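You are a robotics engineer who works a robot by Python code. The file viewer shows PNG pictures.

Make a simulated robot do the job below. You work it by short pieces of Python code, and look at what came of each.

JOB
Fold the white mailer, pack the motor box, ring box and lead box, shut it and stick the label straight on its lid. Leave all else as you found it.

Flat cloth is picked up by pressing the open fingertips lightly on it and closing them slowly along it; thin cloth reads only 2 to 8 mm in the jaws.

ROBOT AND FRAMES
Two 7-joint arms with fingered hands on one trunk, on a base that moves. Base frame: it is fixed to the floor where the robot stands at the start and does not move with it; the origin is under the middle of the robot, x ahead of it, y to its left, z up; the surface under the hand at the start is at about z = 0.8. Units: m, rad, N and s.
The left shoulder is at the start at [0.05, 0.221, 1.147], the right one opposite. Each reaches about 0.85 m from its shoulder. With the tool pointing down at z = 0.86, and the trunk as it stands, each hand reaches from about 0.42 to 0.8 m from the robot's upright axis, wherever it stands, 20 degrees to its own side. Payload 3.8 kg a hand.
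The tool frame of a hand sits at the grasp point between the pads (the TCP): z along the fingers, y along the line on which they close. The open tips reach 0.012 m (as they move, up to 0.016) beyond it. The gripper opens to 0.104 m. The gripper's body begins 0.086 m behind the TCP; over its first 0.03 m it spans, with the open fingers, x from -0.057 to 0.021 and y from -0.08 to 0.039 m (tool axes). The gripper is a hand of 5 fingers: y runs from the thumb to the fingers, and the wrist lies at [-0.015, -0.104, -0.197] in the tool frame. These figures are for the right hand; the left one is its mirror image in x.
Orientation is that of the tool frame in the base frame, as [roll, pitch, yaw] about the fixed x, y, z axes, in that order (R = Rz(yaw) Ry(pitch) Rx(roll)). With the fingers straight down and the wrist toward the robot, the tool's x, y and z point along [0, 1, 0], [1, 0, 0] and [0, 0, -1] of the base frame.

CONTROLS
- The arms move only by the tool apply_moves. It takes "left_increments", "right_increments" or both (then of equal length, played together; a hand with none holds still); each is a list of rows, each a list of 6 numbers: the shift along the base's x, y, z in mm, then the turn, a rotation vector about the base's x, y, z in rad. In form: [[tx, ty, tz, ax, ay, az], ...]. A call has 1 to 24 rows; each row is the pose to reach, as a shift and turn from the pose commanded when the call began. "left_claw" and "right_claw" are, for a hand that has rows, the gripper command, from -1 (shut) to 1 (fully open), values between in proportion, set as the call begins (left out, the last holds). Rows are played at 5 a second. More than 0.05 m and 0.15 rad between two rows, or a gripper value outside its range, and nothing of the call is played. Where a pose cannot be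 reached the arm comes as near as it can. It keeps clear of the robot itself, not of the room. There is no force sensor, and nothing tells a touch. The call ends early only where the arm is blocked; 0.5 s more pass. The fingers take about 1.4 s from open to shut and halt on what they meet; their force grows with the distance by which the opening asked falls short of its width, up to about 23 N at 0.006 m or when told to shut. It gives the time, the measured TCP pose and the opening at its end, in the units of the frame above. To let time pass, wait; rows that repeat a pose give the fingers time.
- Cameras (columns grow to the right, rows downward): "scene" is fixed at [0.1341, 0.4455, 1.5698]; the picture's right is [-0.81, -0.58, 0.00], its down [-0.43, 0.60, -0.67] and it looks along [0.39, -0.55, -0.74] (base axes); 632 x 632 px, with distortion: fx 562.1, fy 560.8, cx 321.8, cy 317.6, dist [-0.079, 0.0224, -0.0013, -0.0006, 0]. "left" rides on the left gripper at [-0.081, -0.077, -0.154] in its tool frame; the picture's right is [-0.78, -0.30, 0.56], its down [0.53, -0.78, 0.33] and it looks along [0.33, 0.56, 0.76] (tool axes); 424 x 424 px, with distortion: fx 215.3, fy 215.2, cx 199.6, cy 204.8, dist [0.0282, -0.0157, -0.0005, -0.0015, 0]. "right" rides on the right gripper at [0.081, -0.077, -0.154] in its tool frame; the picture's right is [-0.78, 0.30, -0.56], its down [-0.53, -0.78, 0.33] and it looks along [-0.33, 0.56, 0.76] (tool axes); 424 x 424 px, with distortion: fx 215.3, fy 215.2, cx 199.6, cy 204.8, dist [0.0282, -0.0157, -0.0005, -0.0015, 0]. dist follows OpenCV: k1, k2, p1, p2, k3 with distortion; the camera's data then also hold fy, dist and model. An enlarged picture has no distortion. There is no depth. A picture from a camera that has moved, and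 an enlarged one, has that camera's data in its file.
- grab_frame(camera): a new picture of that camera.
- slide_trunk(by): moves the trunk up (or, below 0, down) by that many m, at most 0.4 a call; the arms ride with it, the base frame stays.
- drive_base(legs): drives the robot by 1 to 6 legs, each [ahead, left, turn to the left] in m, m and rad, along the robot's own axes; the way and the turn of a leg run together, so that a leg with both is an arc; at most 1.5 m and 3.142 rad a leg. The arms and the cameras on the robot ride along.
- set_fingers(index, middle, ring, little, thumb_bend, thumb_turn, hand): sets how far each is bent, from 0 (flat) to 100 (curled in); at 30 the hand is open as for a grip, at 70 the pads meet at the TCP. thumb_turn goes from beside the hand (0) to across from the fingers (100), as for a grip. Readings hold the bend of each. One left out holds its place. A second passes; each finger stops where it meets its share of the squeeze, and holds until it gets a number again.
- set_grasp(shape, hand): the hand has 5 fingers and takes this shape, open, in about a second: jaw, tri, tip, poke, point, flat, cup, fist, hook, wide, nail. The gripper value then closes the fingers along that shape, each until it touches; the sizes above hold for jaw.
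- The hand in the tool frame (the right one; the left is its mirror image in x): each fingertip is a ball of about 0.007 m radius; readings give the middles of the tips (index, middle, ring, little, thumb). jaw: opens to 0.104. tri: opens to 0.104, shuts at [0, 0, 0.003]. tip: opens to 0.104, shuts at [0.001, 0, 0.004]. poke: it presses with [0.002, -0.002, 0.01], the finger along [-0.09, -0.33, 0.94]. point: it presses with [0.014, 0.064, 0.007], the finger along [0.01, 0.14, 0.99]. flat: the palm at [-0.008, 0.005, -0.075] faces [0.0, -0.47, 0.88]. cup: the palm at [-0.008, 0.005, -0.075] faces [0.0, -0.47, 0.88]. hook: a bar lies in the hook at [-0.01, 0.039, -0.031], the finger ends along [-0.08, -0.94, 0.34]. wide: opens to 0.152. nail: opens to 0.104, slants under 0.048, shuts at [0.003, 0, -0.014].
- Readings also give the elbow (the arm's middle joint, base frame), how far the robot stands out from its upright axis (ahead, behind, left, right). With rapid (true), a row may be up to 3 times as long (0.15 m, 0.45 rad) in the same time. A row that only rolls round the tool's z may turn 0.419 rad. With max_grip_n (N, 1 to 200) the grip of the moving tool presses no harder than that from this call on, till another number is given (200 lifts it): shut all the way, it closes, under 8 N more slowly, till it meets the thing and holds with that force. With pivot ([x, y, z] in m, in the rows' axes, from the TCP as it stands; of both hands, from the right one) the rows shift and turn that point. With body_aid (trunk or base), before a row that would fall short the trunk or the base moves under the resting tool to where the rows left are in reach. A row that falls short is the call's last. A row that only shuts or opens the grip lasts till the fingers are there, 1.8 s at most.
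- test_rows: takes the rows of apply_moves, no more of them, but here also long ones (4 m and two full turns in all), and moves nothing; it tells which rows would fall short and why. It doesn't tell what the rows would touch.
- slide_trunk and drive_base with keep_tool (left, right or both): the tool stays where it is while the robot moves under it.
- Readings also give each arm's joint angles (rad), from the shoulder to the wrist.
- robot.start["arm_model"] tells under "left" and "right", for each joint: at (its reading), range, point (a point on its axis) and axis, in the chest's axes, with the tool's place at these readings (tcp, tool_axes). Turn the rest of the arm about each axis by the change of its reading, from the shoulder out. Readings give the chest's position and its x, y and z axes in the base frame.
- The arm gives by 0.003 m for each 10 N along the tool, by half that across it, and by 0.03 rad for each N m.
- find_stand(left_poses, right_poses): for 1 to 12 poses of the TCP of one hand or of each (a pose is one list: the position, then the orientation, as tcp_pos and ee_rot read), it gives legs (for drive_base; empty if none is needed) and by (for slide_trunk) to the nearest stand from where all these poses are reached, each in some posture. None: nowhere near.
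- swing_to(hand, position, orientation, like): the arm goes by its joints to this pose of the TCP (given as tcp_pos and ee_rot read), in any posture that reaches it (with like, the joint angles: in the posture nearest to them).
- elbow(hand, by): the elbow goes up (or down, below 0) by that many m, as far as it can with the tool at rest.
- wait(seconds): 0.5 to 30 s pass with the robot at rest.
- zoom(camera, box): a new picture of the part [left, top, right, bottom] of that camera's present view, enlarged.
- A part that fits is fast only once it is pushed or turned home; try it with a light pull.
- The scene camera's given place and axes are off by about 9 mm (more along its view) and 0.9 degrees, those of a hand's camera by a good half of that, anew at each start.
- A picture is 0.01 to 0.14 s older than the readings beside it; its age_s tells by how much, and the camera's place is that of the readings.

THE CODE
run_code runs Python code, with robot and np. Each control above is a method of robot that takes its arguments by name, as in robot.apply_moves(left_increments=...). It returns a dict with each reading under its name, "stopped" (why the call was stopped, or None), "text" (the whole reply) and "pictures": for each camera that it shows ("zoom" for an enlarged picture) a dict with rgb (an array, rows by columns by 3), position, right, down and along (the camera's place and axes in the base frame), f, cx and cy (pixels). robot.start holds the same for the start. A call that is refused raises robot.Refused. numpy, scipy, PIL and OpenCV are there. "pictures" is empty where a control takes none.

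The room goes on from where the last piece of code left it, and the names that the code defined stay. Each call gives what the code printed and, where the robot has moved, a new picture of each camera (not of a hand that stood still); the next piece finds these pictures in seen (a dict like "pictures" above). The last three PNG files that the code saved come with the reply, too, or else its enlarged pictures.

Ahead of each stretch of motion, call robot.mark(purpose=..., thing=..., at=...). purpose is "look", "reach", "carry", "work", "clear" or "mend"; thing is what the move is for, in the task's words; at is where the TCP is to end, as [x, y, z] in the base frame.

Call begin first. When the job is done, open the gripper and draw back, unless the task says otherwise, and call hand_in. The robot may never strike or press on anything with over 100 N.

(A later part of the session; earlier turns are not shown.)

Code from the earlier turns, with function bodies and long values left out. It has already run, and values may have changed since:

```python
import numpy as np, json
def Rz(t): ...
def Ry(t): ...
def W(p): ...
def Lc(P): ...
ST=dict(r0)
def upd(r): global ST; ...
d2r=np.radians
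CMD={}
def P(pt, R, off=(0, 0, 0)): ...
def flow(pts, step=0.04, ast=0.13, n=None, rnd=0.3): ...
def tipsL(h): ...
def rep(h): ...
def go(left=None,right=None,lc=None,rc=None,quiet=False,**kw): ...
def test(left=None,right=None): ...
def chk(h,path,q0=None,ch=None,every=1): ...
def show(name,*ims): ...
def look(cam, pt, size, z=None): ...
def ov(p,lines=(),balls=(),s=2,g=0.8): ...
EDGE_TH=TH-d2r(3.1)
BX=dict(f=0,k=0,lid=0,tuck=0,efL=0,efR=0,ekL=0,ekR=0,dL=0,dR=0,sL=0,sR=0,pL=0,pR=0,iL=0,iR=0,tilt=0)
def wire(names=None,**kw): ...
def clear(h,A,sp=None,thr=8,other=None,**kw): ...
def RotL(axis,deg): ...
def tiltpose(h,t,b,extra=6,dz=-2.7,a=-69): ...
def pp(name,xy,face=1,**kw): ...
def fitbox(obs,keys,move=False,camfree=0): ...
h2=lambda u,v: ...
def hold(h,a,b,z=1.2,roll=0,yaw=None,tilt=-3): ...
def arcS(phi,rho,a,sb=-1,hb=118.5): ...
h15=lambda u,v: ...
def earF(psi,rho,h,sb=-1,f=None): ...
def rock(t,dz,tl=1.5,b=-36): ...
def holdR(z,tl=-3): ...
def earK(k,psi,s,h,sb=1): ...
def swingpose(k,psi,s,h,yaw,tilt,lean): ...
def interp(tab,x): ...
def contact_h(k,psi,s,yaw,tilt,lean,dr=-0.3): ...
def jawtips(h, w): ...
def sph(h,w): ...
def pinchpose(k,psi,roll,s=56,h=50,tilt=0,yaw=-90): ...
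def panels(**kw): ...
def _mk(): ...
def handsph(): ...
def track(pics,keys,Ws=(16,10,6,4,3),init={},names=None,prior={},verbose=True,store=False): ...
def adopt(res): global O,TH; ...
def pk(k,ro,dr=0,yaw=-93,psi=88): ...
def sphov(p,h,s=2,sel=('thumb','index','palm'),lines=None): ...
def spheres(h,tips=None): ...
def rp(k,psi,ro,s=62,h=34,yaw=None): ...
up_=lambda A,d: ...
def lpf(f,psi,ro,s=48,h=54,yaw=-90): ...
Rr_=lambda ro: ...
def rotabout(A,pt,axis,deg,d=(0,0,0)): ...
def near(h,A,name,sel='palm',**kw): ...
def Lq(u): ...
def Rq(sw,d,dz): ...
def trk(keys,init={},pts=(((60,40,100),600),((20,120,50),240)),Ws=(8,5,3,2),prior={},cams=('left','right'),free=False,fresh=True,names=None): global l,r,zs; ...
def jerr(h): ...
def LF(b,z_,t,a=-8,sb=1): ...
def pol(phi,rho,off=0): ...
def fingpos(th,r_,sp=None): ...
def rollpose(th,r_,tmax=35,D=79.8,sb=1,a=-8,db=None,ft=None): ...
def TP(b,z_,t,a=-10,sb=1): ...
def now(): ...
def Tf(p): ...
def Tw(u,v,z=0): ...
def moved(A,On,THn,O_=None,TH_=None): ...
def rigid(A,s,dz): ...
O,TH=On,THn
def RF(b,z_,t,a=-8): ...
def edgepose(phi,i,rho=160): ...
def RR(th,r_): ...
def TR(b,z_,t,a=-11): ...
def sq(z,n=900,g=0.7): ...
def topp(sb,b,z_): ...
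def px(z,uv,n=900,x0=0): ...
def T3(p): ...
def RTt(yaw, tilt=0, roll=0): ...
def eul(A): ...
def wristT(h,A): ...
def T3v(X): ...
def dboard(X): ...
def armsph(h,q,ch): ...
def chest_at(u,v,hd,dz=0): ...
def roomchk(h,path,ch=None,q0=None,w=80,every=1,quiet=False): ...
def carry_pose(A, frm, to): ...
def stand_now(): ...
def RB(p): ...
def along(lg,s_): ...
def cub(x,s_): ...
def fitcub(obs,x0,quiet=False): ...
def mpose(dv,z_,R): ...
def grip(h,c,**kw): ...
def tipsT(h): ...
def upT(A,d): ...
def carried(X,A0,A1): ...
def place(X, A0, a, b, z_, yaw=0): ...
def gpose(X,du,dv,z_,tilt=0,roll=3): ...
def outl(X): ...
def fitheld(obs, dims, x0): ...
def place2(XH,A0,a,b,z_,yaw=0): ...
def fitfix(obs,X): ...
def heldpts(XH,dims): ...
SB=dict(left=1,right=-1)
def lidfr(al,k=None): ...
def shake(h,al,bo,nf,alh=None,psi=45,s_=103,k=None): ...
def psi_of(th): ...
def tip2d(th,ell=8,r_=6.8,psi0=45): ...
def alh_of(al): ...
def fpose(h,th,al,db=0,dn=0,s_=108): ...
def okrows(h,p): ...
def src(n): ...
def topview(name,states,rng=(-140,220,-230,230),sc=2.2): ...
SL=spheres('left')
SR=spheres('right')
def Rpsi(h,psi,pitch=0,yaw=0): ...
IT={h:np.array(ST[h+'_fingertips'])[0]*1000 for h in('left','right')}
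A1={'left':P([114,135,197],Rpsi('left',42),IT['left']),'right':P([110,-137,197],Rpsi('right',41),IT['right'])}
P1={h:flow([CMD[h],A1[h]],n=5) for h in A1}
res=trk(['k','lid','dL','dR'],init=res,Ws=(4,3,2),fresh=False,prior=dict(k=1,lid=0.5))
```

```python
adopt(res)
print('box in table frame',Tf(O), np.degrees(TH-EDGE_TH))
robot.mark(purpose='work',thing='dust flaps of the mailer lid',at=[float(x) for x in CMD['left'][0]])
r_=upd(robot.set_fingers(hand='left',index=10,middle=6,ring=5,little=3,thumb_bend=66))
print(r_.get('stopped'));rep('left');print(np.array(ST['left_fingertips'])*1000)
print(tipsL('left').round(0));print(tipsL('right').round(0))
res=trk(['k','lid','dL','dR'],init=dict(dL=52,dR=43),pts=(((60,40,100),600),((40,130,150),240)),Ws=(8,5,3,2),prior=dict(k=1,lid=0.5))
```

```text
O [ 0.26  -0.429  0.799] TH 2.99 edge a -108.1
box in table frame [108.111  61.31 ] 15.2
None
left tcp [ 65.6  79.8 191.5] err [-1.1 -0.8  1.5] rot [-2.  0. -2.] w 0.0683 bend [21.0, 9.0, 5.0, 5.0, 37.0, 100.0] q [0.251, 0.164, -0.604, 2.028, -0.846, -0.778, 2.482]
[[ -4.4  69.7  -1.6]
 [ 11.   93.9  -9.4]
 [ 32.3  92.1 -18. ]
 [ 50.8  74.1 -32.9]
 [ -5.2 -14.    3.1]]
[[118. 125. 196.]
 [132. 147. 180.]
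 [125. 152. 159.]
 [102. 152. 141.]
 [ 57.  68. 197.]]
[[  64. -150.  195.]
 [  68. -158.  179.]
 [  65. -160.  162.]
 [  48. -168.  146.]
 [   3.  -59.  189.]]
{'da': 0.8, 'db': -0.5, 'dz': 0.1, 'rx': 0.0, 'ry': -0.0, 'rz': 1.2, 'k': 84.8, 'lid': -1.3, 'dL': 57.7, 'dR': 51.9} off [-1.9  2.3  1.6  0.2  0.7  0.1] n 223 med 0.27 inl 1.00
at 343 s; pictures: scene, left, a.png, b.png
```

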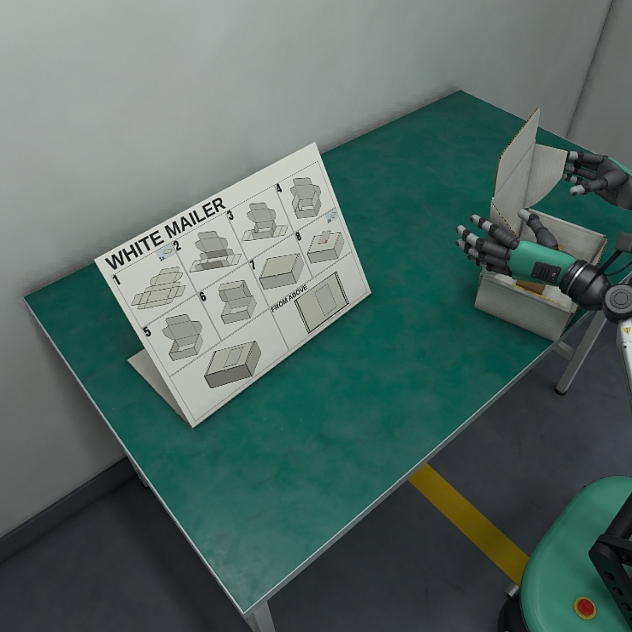

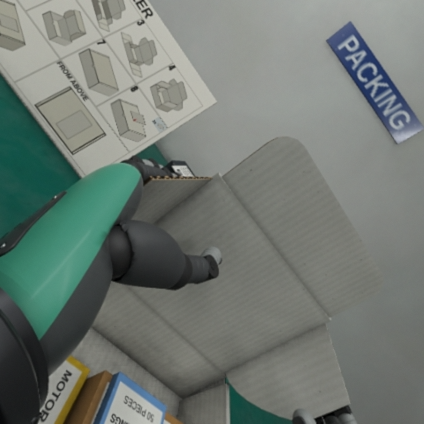

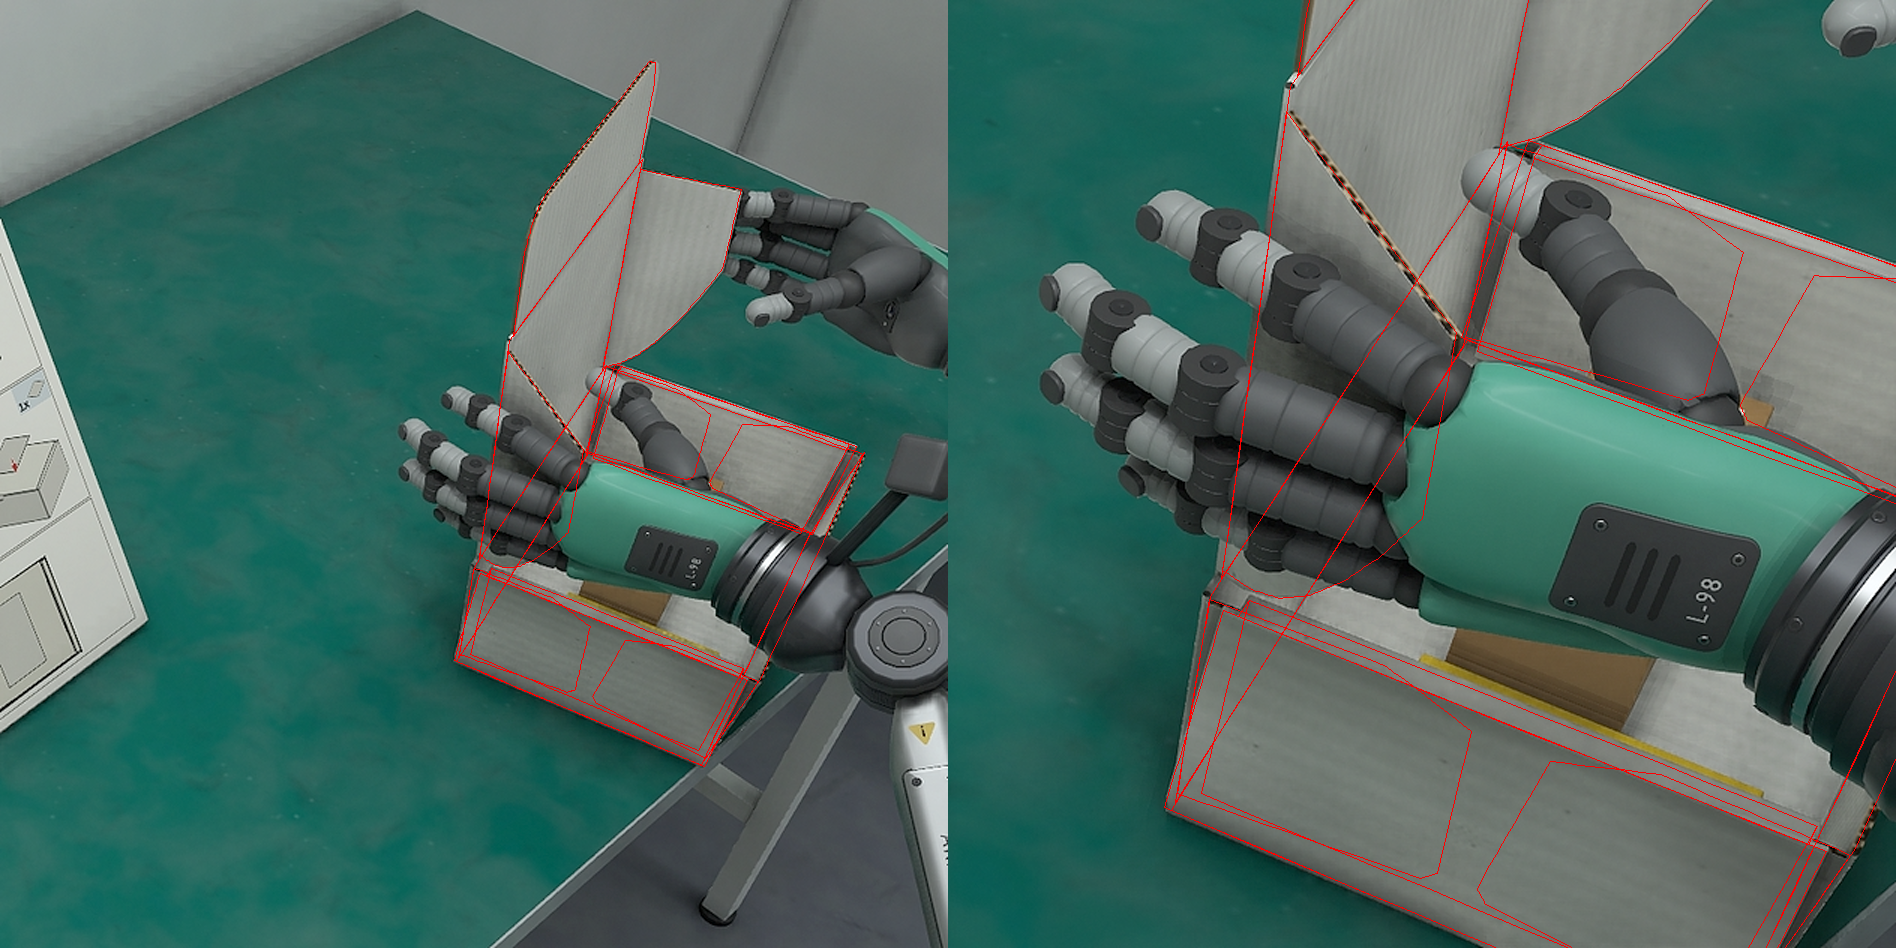

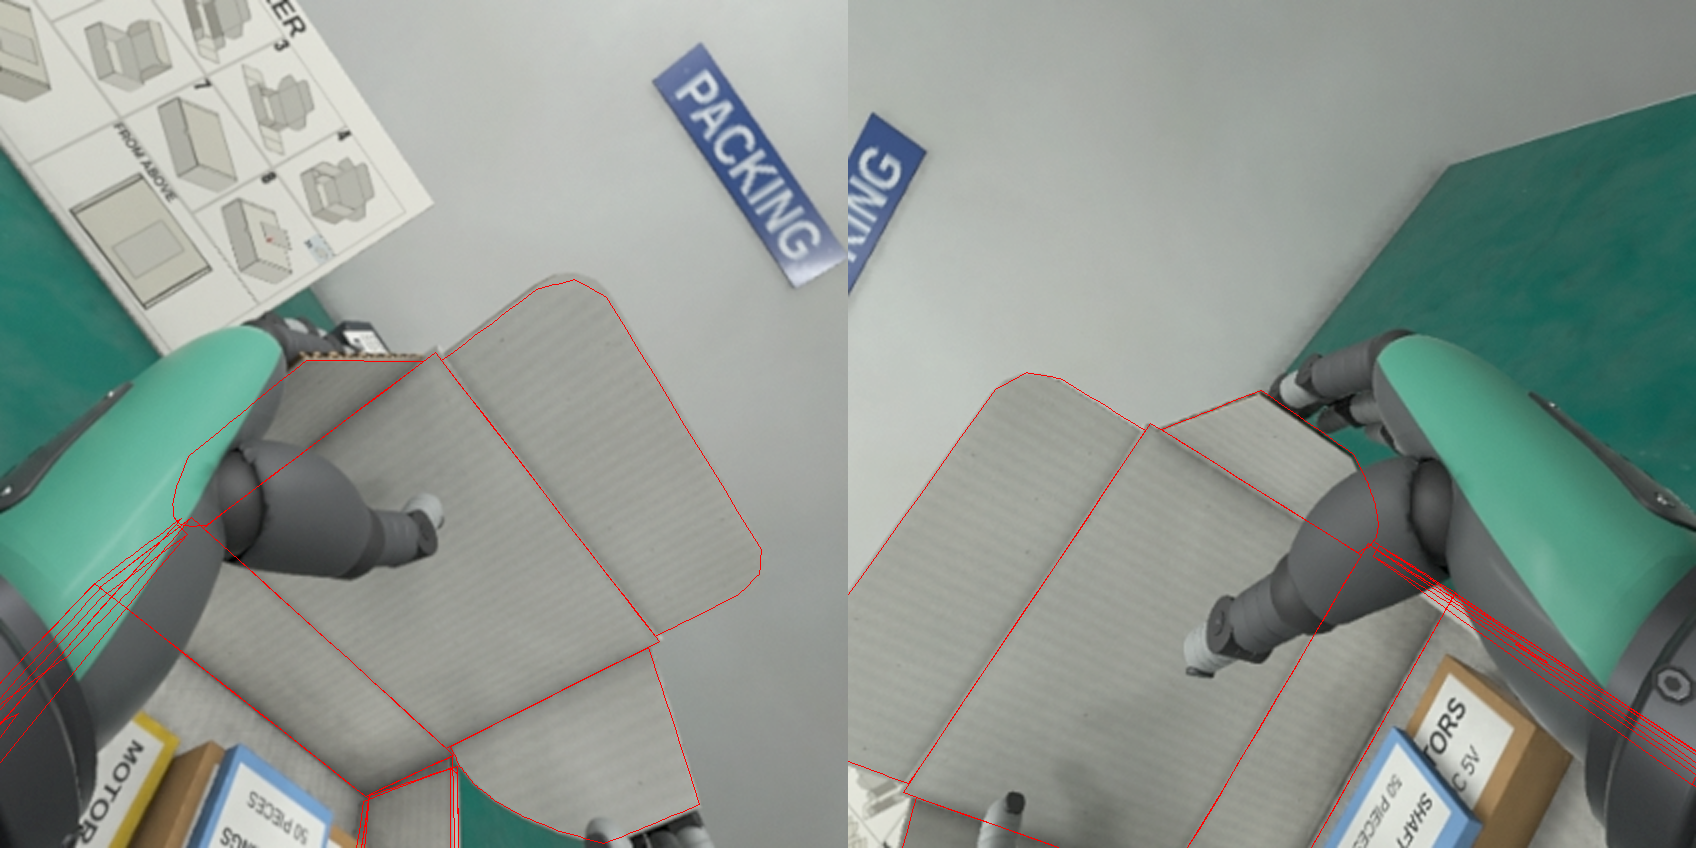

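```python
adopt(res)
print(r_['text'])
z1=look('scene',[60,130,170],220);z2=look('scene',[40,-150,170],240)
show('a',ov(z1,wire(),balls=tipsL('left'),s=1.4),ov(z2,wire(),balls=tipsL('right'),s=1.4))
```

```text
O [ 0.261 -0.429  0.799] TH 4.19 edge a -109.0
clock: 342.9
left_tcp_pos: [0.3214, -0.3458, 0.9908]
left_ee_rot: [-0.882, 1.569, -1.71]
left_gripper_width: 0.0683
left_shape: fingers
left_bend: [21.0, 9.0, 5.0, 5.0, 37.0, 100.0]
left_fingertips: [[-0.0044, 0.0697, -0.0016], [0.011, 0.0939, -0.0094], [0.0323, 0.0921, -0.018], [0.0508, 0.0741, -0.0329], [-0.0052, -0.014, 0.0031]]
left_joint angles: [0.251, 0.164, -0.604, 2.028, -0.846, -0.778, 2.482]
left_elbow: [-0.0993, -0.0423, 0.8605]
right_tcp_pos: [0.2996, -0.5377, 0.9886]
right_ee_rot: [3.106, -1.566, 0.651]
right_gripper_width: 0.1016
right_shape: jaw
right_bend: [37.0, 30.0, 30.0, 30.0, 30.0, 97.0]
right_fingertips: [[0.0062, 0.0496, 0.0047], [-0.0107, 0.0583, 0.0035], [-0.027, 0.0583, 0.0002], [-0.0434, 0.0563, -0.0188], [0.0, -0.0598, 0.0014]]
right_joint angles: [0.056, 0.162, -0.026, 2.126, 0.185, -0.461, 1.562]
right_elbow: [-0.2268, -0.5515, 0.8567]
trunk travel left (down, up): [-0.225, 0.232]
robot x, y, heading: [-0.2429, -0.2793, -0.15]
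stands out: [0.629, 0.372, 0.361, 0.355]
chest position: [-0.2306, -0.2789, 1.1522]
chest axes: [[0.9786, -0.1499, -0.1413], [0.1514, 0.9885, 0.0001], [0.1397, -0.0215, 0.99]]
at 343 s; pictures: a.png
```

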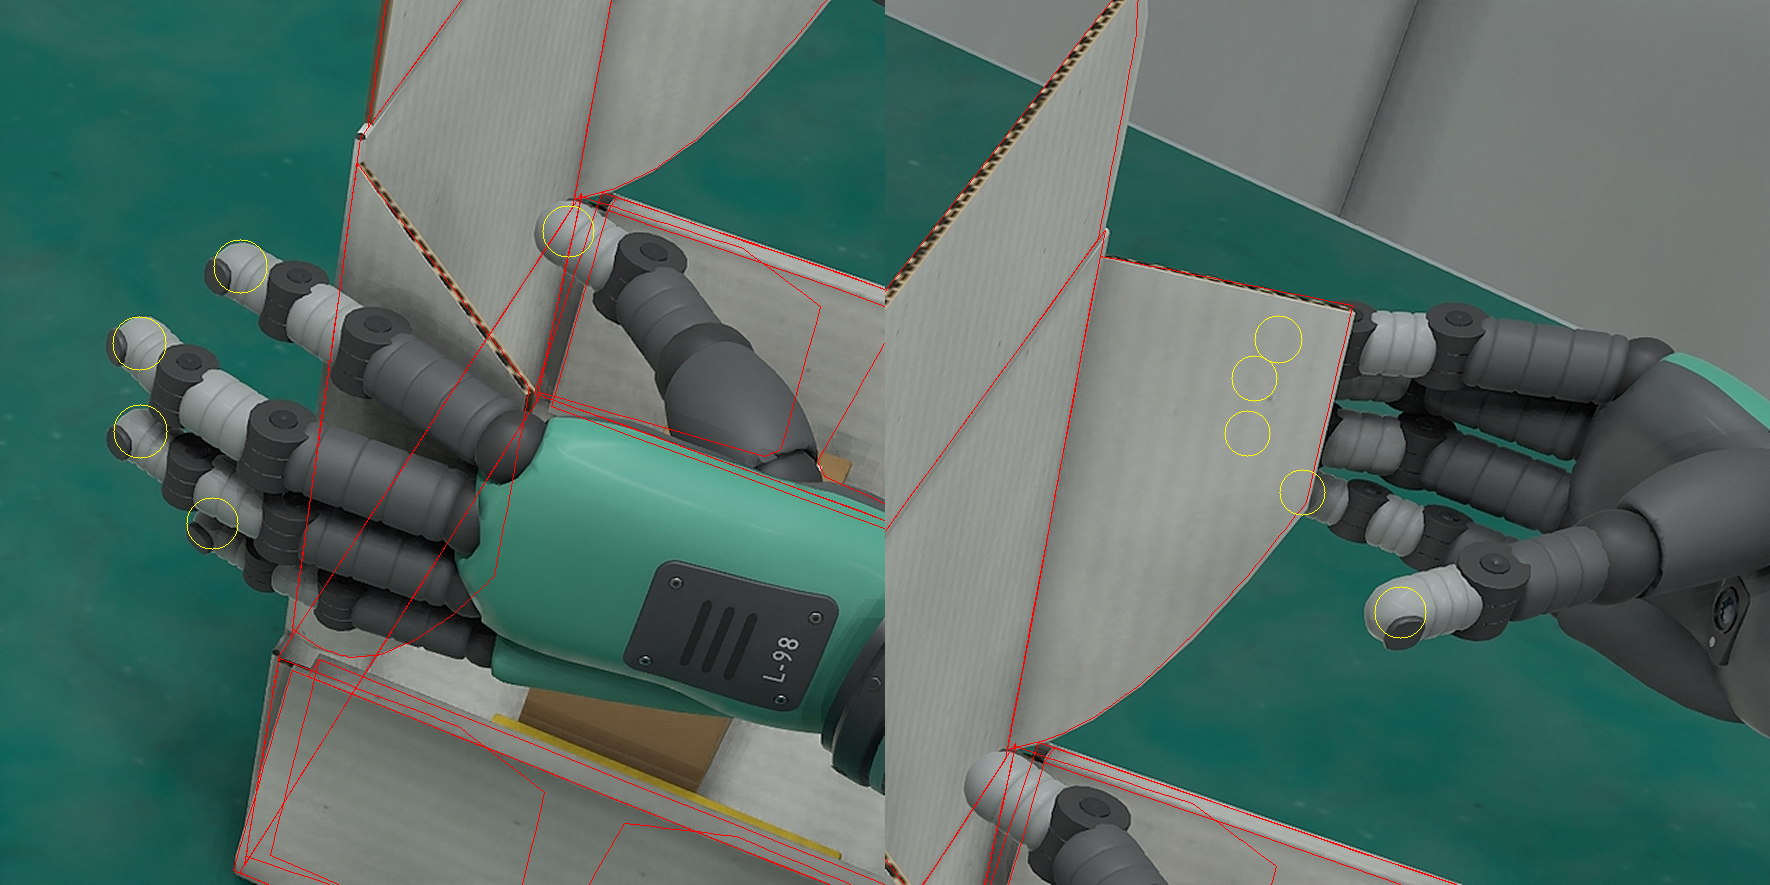

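```python
r_=upd(robot.set_fingers(hand='left',index=0,middle=3,ring=3,little=3,thumb_bend=44))
rep('left');rep('right');print(np.array(ST['left_fingertips'])*1000);print(np.array(ST['right_fingertips'])*1000)
print(tipsL('left').round(0));print(tipsL('right').round(0))
res=trk(['k','lid','dL','dR'],init=dict(dL=55,dR=52),pts=(((60,40,100),600),((40,130,150),240)),Ws=(8,5,3,2),prior=dict(k=1,lid=0.5))
```

```text
left tcp [ 66.5  79.1 191.3] err [-1.  -0.6  1.3] rot [-1.  2. -3.] w 0.1349 bend [0.0, 3.0, 2.0, 2.0, 32.0, 98.0] q [0.251, 0.164, -0.604, 2.028, -0.846, -0.778, 2.482]
right tcp [  31.6 -109.6  189.9] err [-0.2  1.7  0.9] rot [-3.  6. -4.] w 0.1009 bend [35.0, 30.0, 30.0, 30.0, 30.0, 97.0] q [0.056, 0.162, -0.026, 2.124, 0.185, -0.461, 1.562]
[[ -6.5 100.  -28.7]
 [ 10.8 102.9 -16.2]
 [ 32.5  95.4 -20.6]
 [ 52.7  74.6 -34.5]
 [ -9.2 -47.1   5.2]]
[[  6.2  52.5   4.1]
 [-10.7  58.3   3.5]
 [-27.   58.3   0.2]
 [-43.4  56.3 -18.8]
 [  0.  -59.8   1.4]]
[[127. 164. 198.]
 [137. 156. 180.]
 [129. 154. 159.]
 [104. 152. 138.]
 [ 33.  46. 201.]]
[[  62. -152.  196.]
 [  65. -158.  179.]
 [  62. -159.  163.]
 [  44. -168.  147.]
 [   2.  -58.  190.]]
{'da': 0.6, 'db': 0.3, 'dz': 0.1, 'rx': 0.0, 'ry': -0.0, 'rz': -0.2, 'k': 84.9, 'lid': -1.1, 'dL': 56.0, 'dR': 49.5} off [-2.1  2.5  1.7  0.4  0.6  0.3] n 226 med 0.29 inl 1.00
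at 344 s; pictures: scene, left, a.png, b.png
```

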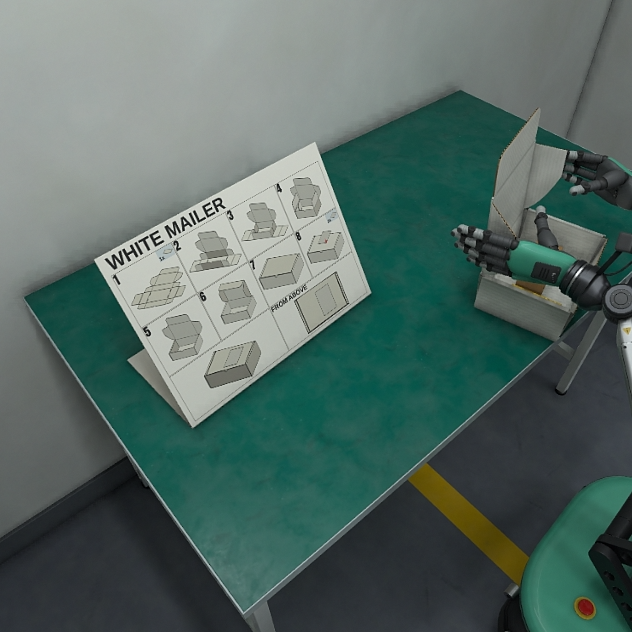

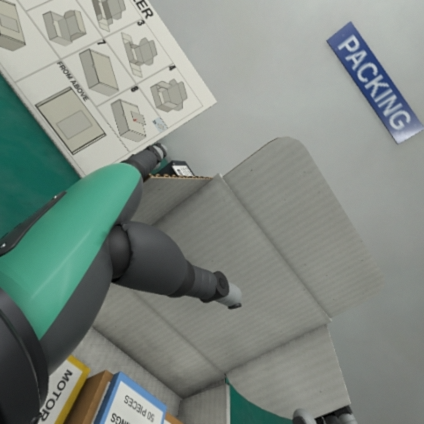

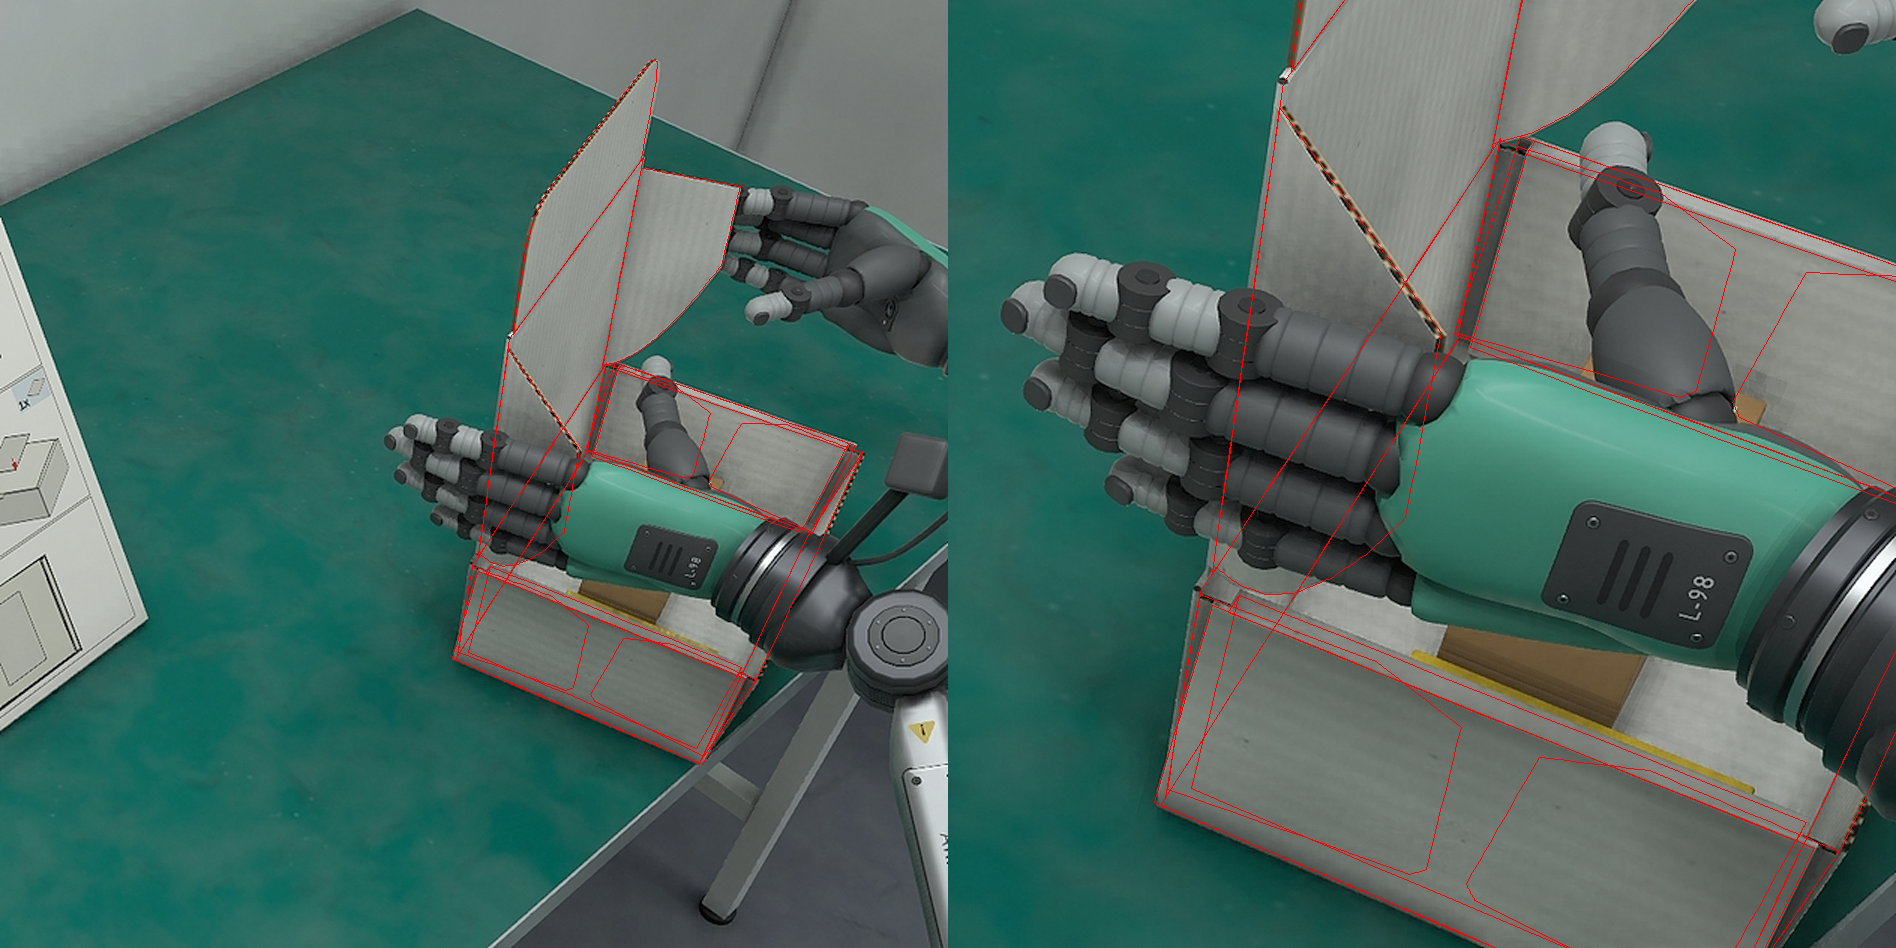

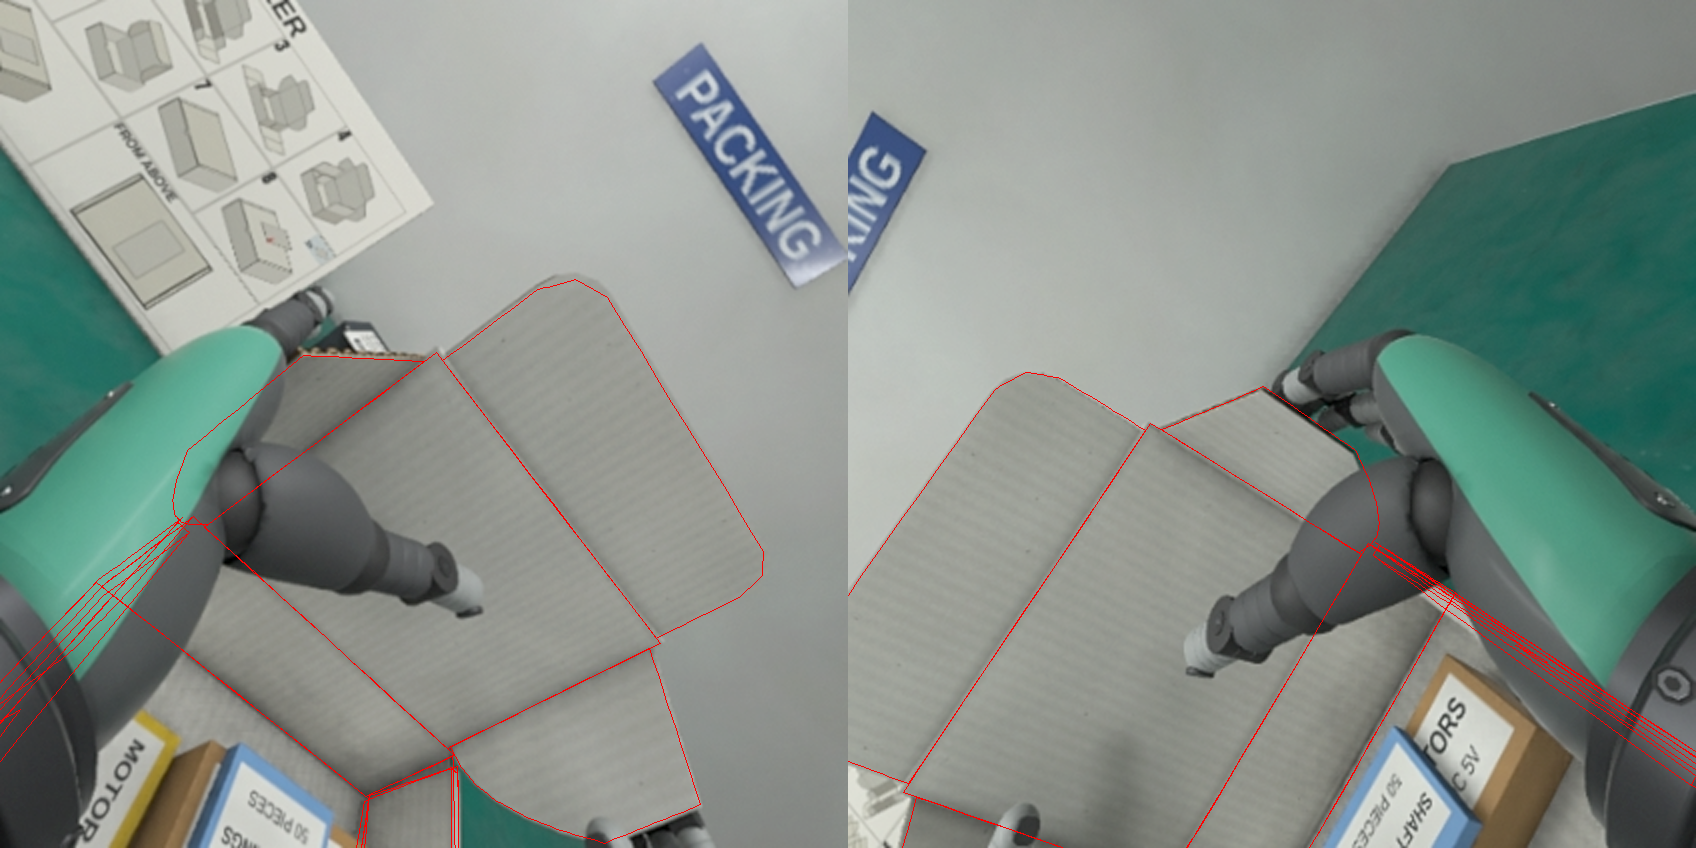

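```python
adopt(res)
SL=spheres('left');SR=spheres('right')
def flapM(h,**kw): return panels(**kw)['d'+('L' if h=='left' else 'R')][0]
def flappt(h,w,s,off=0,**kw):
    M=flapM(h,**kw);return M[:3,:3]@np.array([w,-SB[h]*s,-off])+M[:3,3]
print(flappt('left',68.3,110),flappt('left',68.3,110,5),flappt('right',47,110),flappt('right',47,110,7.7))
eL=flappt('left',68.3,110);tL,RL_=CMD['left'];cL=RL_.T@(W(eL)-tL)*1000;print(cL)
tR,RR_=CMD['right'];TIPR=np.array([6.2,54.5,4.1]);t0=Lc(tR+RR_@TIPR/1000)
M=flapM('right');q=M[:3,:3].T@(t0-M[:3,3]);print('right tip in flap frame',q)
PL=[];PR=[];KW=[]
n=10
for i in range(1,n+1):
    s=i/n;kw=dict(da=40*s,db=-6.5*s,rz=-10.5*s,dL=BX['dL']+(98-BX['dL'])*s,dR=BX['dR']+(98-BX['dR'])*s);KW.append(kw)
    p=flappt('left',68.3,110,**kw);p[2]=eL[2];PL.append(P(p,RL_,cL))
    f=min(1,s/0.4);p=flappt('right',q[0]+(47-q[0])*f,q[1],-q[2]+(7.7+q[2])*f,**kw);p[2]=t0[2];PR.append(P(p,RR_,TIPR))
    print(i,Lc(PL[-1][0]).round(0),Lc(PR[-1][0]).round(0),clear('left',PL[-1],sp=SL,thr=6,other=(PR[-1],SR),**kw),clear('right',PR[-1],sp=SR,thr=6,**kw))
chk('left',PL,every=9);chk('right',PR,every=9);test(PL,PR)
print(robot.start['arm_model']['left']['range'])
topview('a',[(PL[4],PR[4],SL,SR,KW[4]),(PL[-1],PR[-1],SL,SR,KW[-1])],rng=(-260,220,-230,230),sc=2)
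```

```text
O [ 0.262 -0.429  0.799] TH 3.99 edge a -109.5
[ 40.977 148.593 194.115] [ 43.757 152.738 193.813] [  61.739 -140.924  191.86 ] [  66.711 -146.779  191.32 ]
[ -4.115  23.129 -69.891]
right tip in flap frame [ 55.397 113.528 -12.215]
1 [ 71.  74. 190.] [  30. -108.  189.] ['dL:index0 -3'] ['dR:index2 -2']
2 [ 75.  68. 190.] [  30. -104.  189.] ['dL:index0 -3'] ['dR:index2 -1']
3 [ 79.  62. 190.] [  30. -101.  189.] ['dL:index0 -3'] ['dR:indexT -2']
4 [ 84.  56. 190.] [ 31. -97. 189.] ['dL:index0 -3'] ['dR:indexT -3']
5 [ 88.  50. 190.] [ 31. -94. 189.] ['dL:index0 -3'] ['dR:indexT -3']
6 [ 93.  44. 190.] [ 31. -92. 189.] ['dL:index0 -3'] ['dR:indexT -3']
7 [ 98.  38. 190.] [ 32. -89. 189.] ['dL:index0 -3'] ['dR:indexT -3']
8 [103.  31. 190.] [ 33. -87. 189.] ['dL:little0 -3'] ['dR:indexT -3']
9 [108.  25. 190.] [ 35. -84. 189.] ['lid:littleT 3', 'dL:little0 -4'] ['dR:indexT -3']
10 [114.  18. 190.] [ 37. -81. 189.] ['lid:littleT -1', 'dL:little0 -4'] ['dR:indexT -3']
0 [ 0.27  0.15 -0.61  2.   -0.86 -0.78  2.49] e0.0 elb [-329.  403.   61.] wr [-134.  163.  175.]
9 [ 0.44 -0.   -0.63  1.72 -0.92 -0.74  2.54] e0.0 elb [-291.  349.   76.] wr [-91. 107. 175.]
0 [ 0.05  0.17 -0.03  2.13  0.19 -0.45  1.56] e0.0 elb [-499.  -88.   58.] wr [-193. -123.  174.]
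9 [ 0.06  0.08 -0.07  2.12  0.11 -0.46  1.55] e0.0 elb [-491.  -61.   55.] wr [-186.  -96.  174.]
every row is in reach
left fingertips at the last pose, as now bent (base frame): [[0.428, -0.32, 0.997], [0.439, -0.321, 0.979], [0.429, -0.323, 0.958], [0.405, -0.326, 0.938], [0.343, -0.439, 0.998]]
right fingertips at the last pose, as now bent (base frame): [[0.337, -0.546, 0.993], [0.341, -0.552, 0.976], [0.338, -0.555, 0.96], [0.321, -0.564, 0.945], [0.271, -0.456, 0.988]]
[[-1.15192, 2.96706], [-0.40143, 2.56563], [-2.56563, 2.56563], [0.03491, 2.51327], [-2.86234, 2.86234], [-2.00713, 2.00713], [-3.00197, 3.00197]]
at 344 s; pictures: scene, a.png
```

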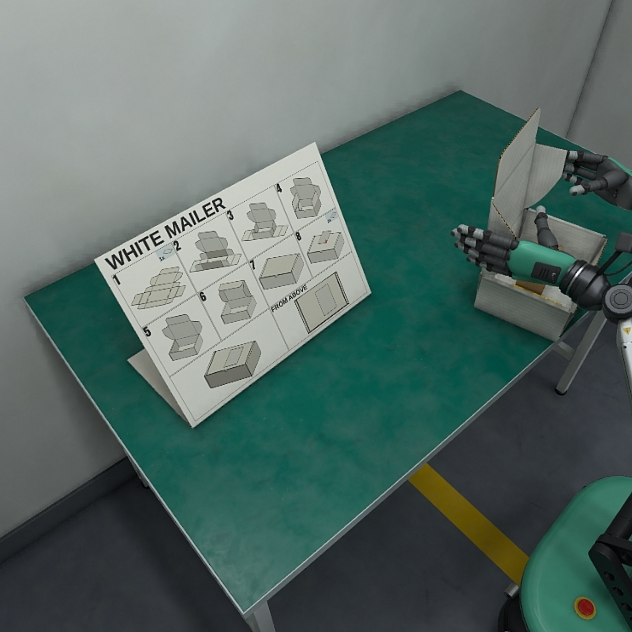

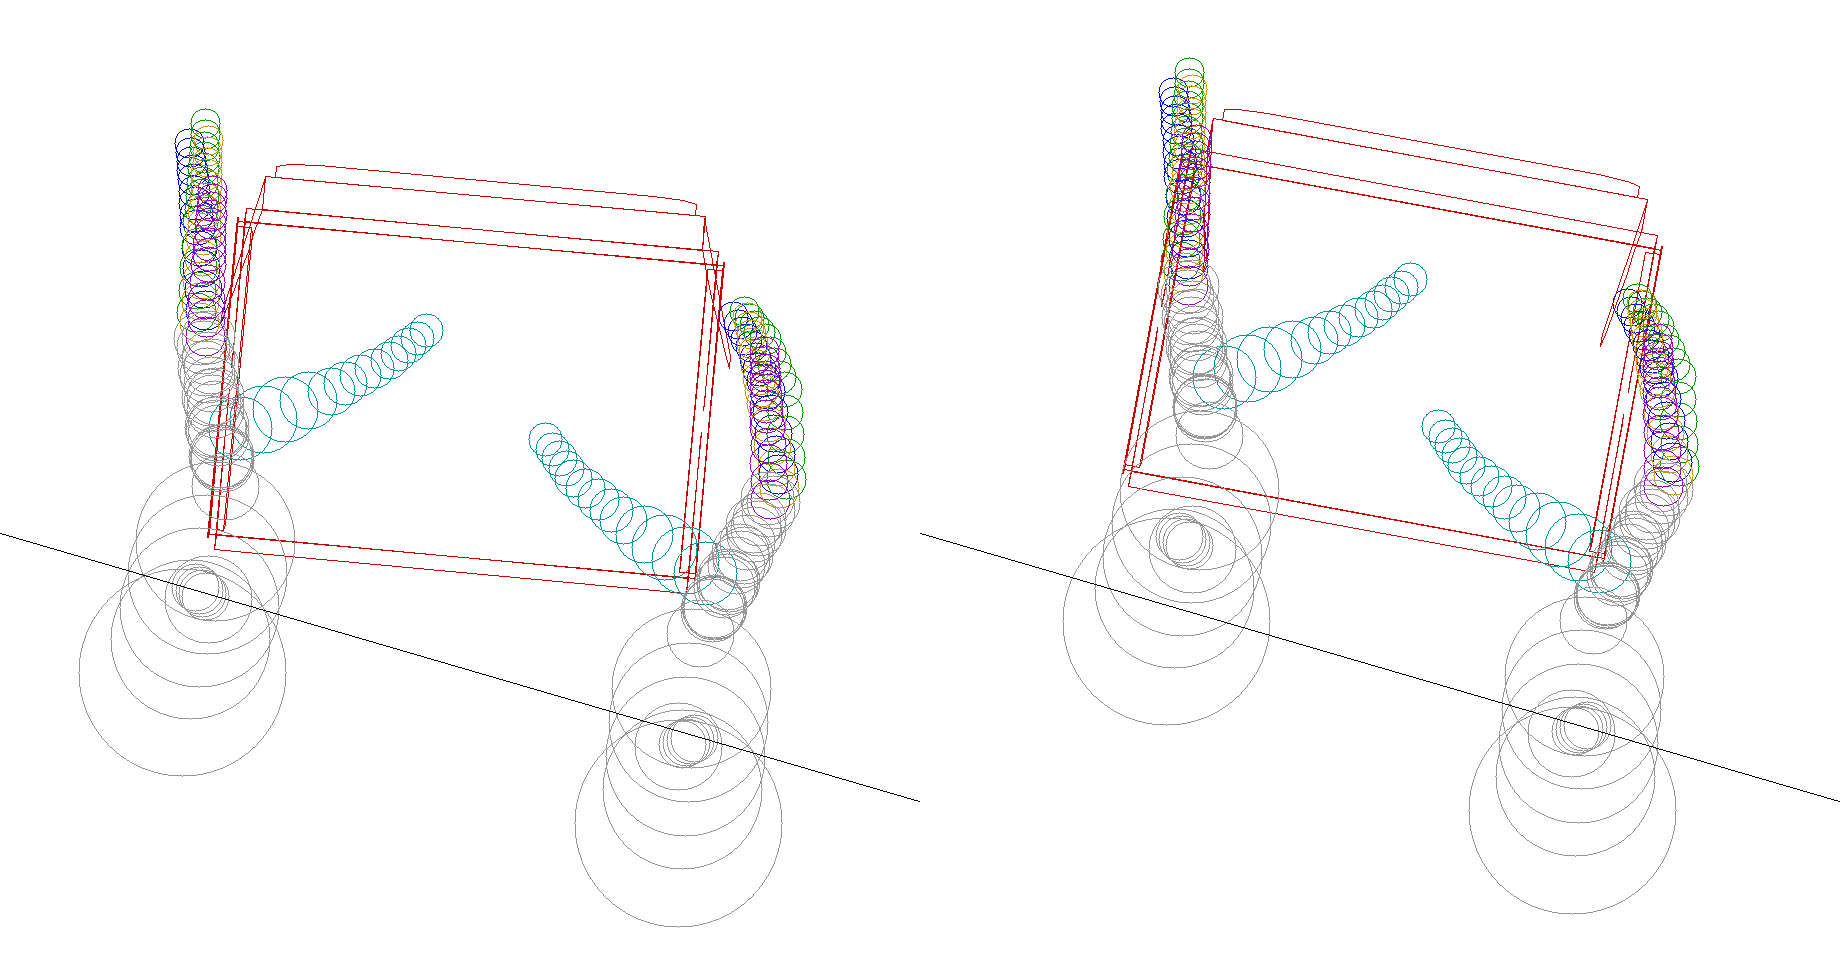

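```python
PL=[];PR=[];KW=[]
n=8
for i in range(1,n+1):
    s=i/n;kw=dict(da=40*s,db=-6.5*s,rz=-10.5*s,dL=BX['dL']+(98-BX['dL'])*s,dR=BX['dR']+(98-BX['dR'])*s);KW.append(kw)
    p=flappt('left',68.3,110,**kw);p[2]=eL[2];PL.append(P(p,RL_,cL))
    f=min(1,s/0.4);p=flappt('right',q[0]+(51-q[0])*f,q[1],-q[2]+(7.7+q[2])*f,**kw);p[2]=t0[2];PR.append(P(p,RR_,TIPR))
robot.mark(purpose='work',thing='dust flaps of the mailer lid',at=[float(x) for x in PR[-1][0]])
go(PL,PR)
print(tipsL('left').round(0));print(tipsL('right').round(0))
res=trk(['k','lid','dL','dR'],init=KW[-1],pts=(((80,40,100),600),((80,100,130),260)),Ws=(12,8,5,3,2),prior=dict(k=1,lid=0.3))
```

```text
TEXT ["left joints allow a turn about the tool's z of: [6.109, -0.873]", "right joints allow a turn about the tool's z of: [2.269, -5.585]"]
left tcp [112.7  18.9 190.1] err [-0.9  0.7  0.1] rot [ 5.  0. -0.] w 0.1378 bend [1.0, 3.0, 2.0, 1.0, 32.0, 100.0] q [0.433, -0.007, -0.618, 1.735, -0.908, -0.74, 2.517]
right tcp [ 34.2 -80.6 189.1] err [ 0.9 -0.8  0.1] rot [ -4.   4. -10.] w 0.1014 bend [35.0, 30.0, 30.0, 30.0, 30.0, 97.0] q [0.058, 0.206, -0.143, 2.143, -0.091, -0.469, 1.84]
[[173.  98. 198.]
 [183.  96. 180.]
 [174.  95. 158.]
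 [149.  92. 138.]
 [ 70. -17. 191.]]
[[  65. -122.  195.]
 [  67. -129.  178.]
 [  64. -131.  162.]
 [  47. -139.  146.]
 [   5.  -29.  189.]]
{'da': 35.5, 'db': -4.3, 'dz': 0.0, 'rx': 0.0, 'ry': -0.0, 'rz': -13.1, 'k': 85.2, 'lid': -1.9, 'dL': 100.8, 'dR': 98.6} off [ 0.1 -0.3  1.8  2.5  0.8  1.9] n 230 med 0.29 inl 1.00
at 346 s; pictures: scene, right, left, a.png, b.png
```

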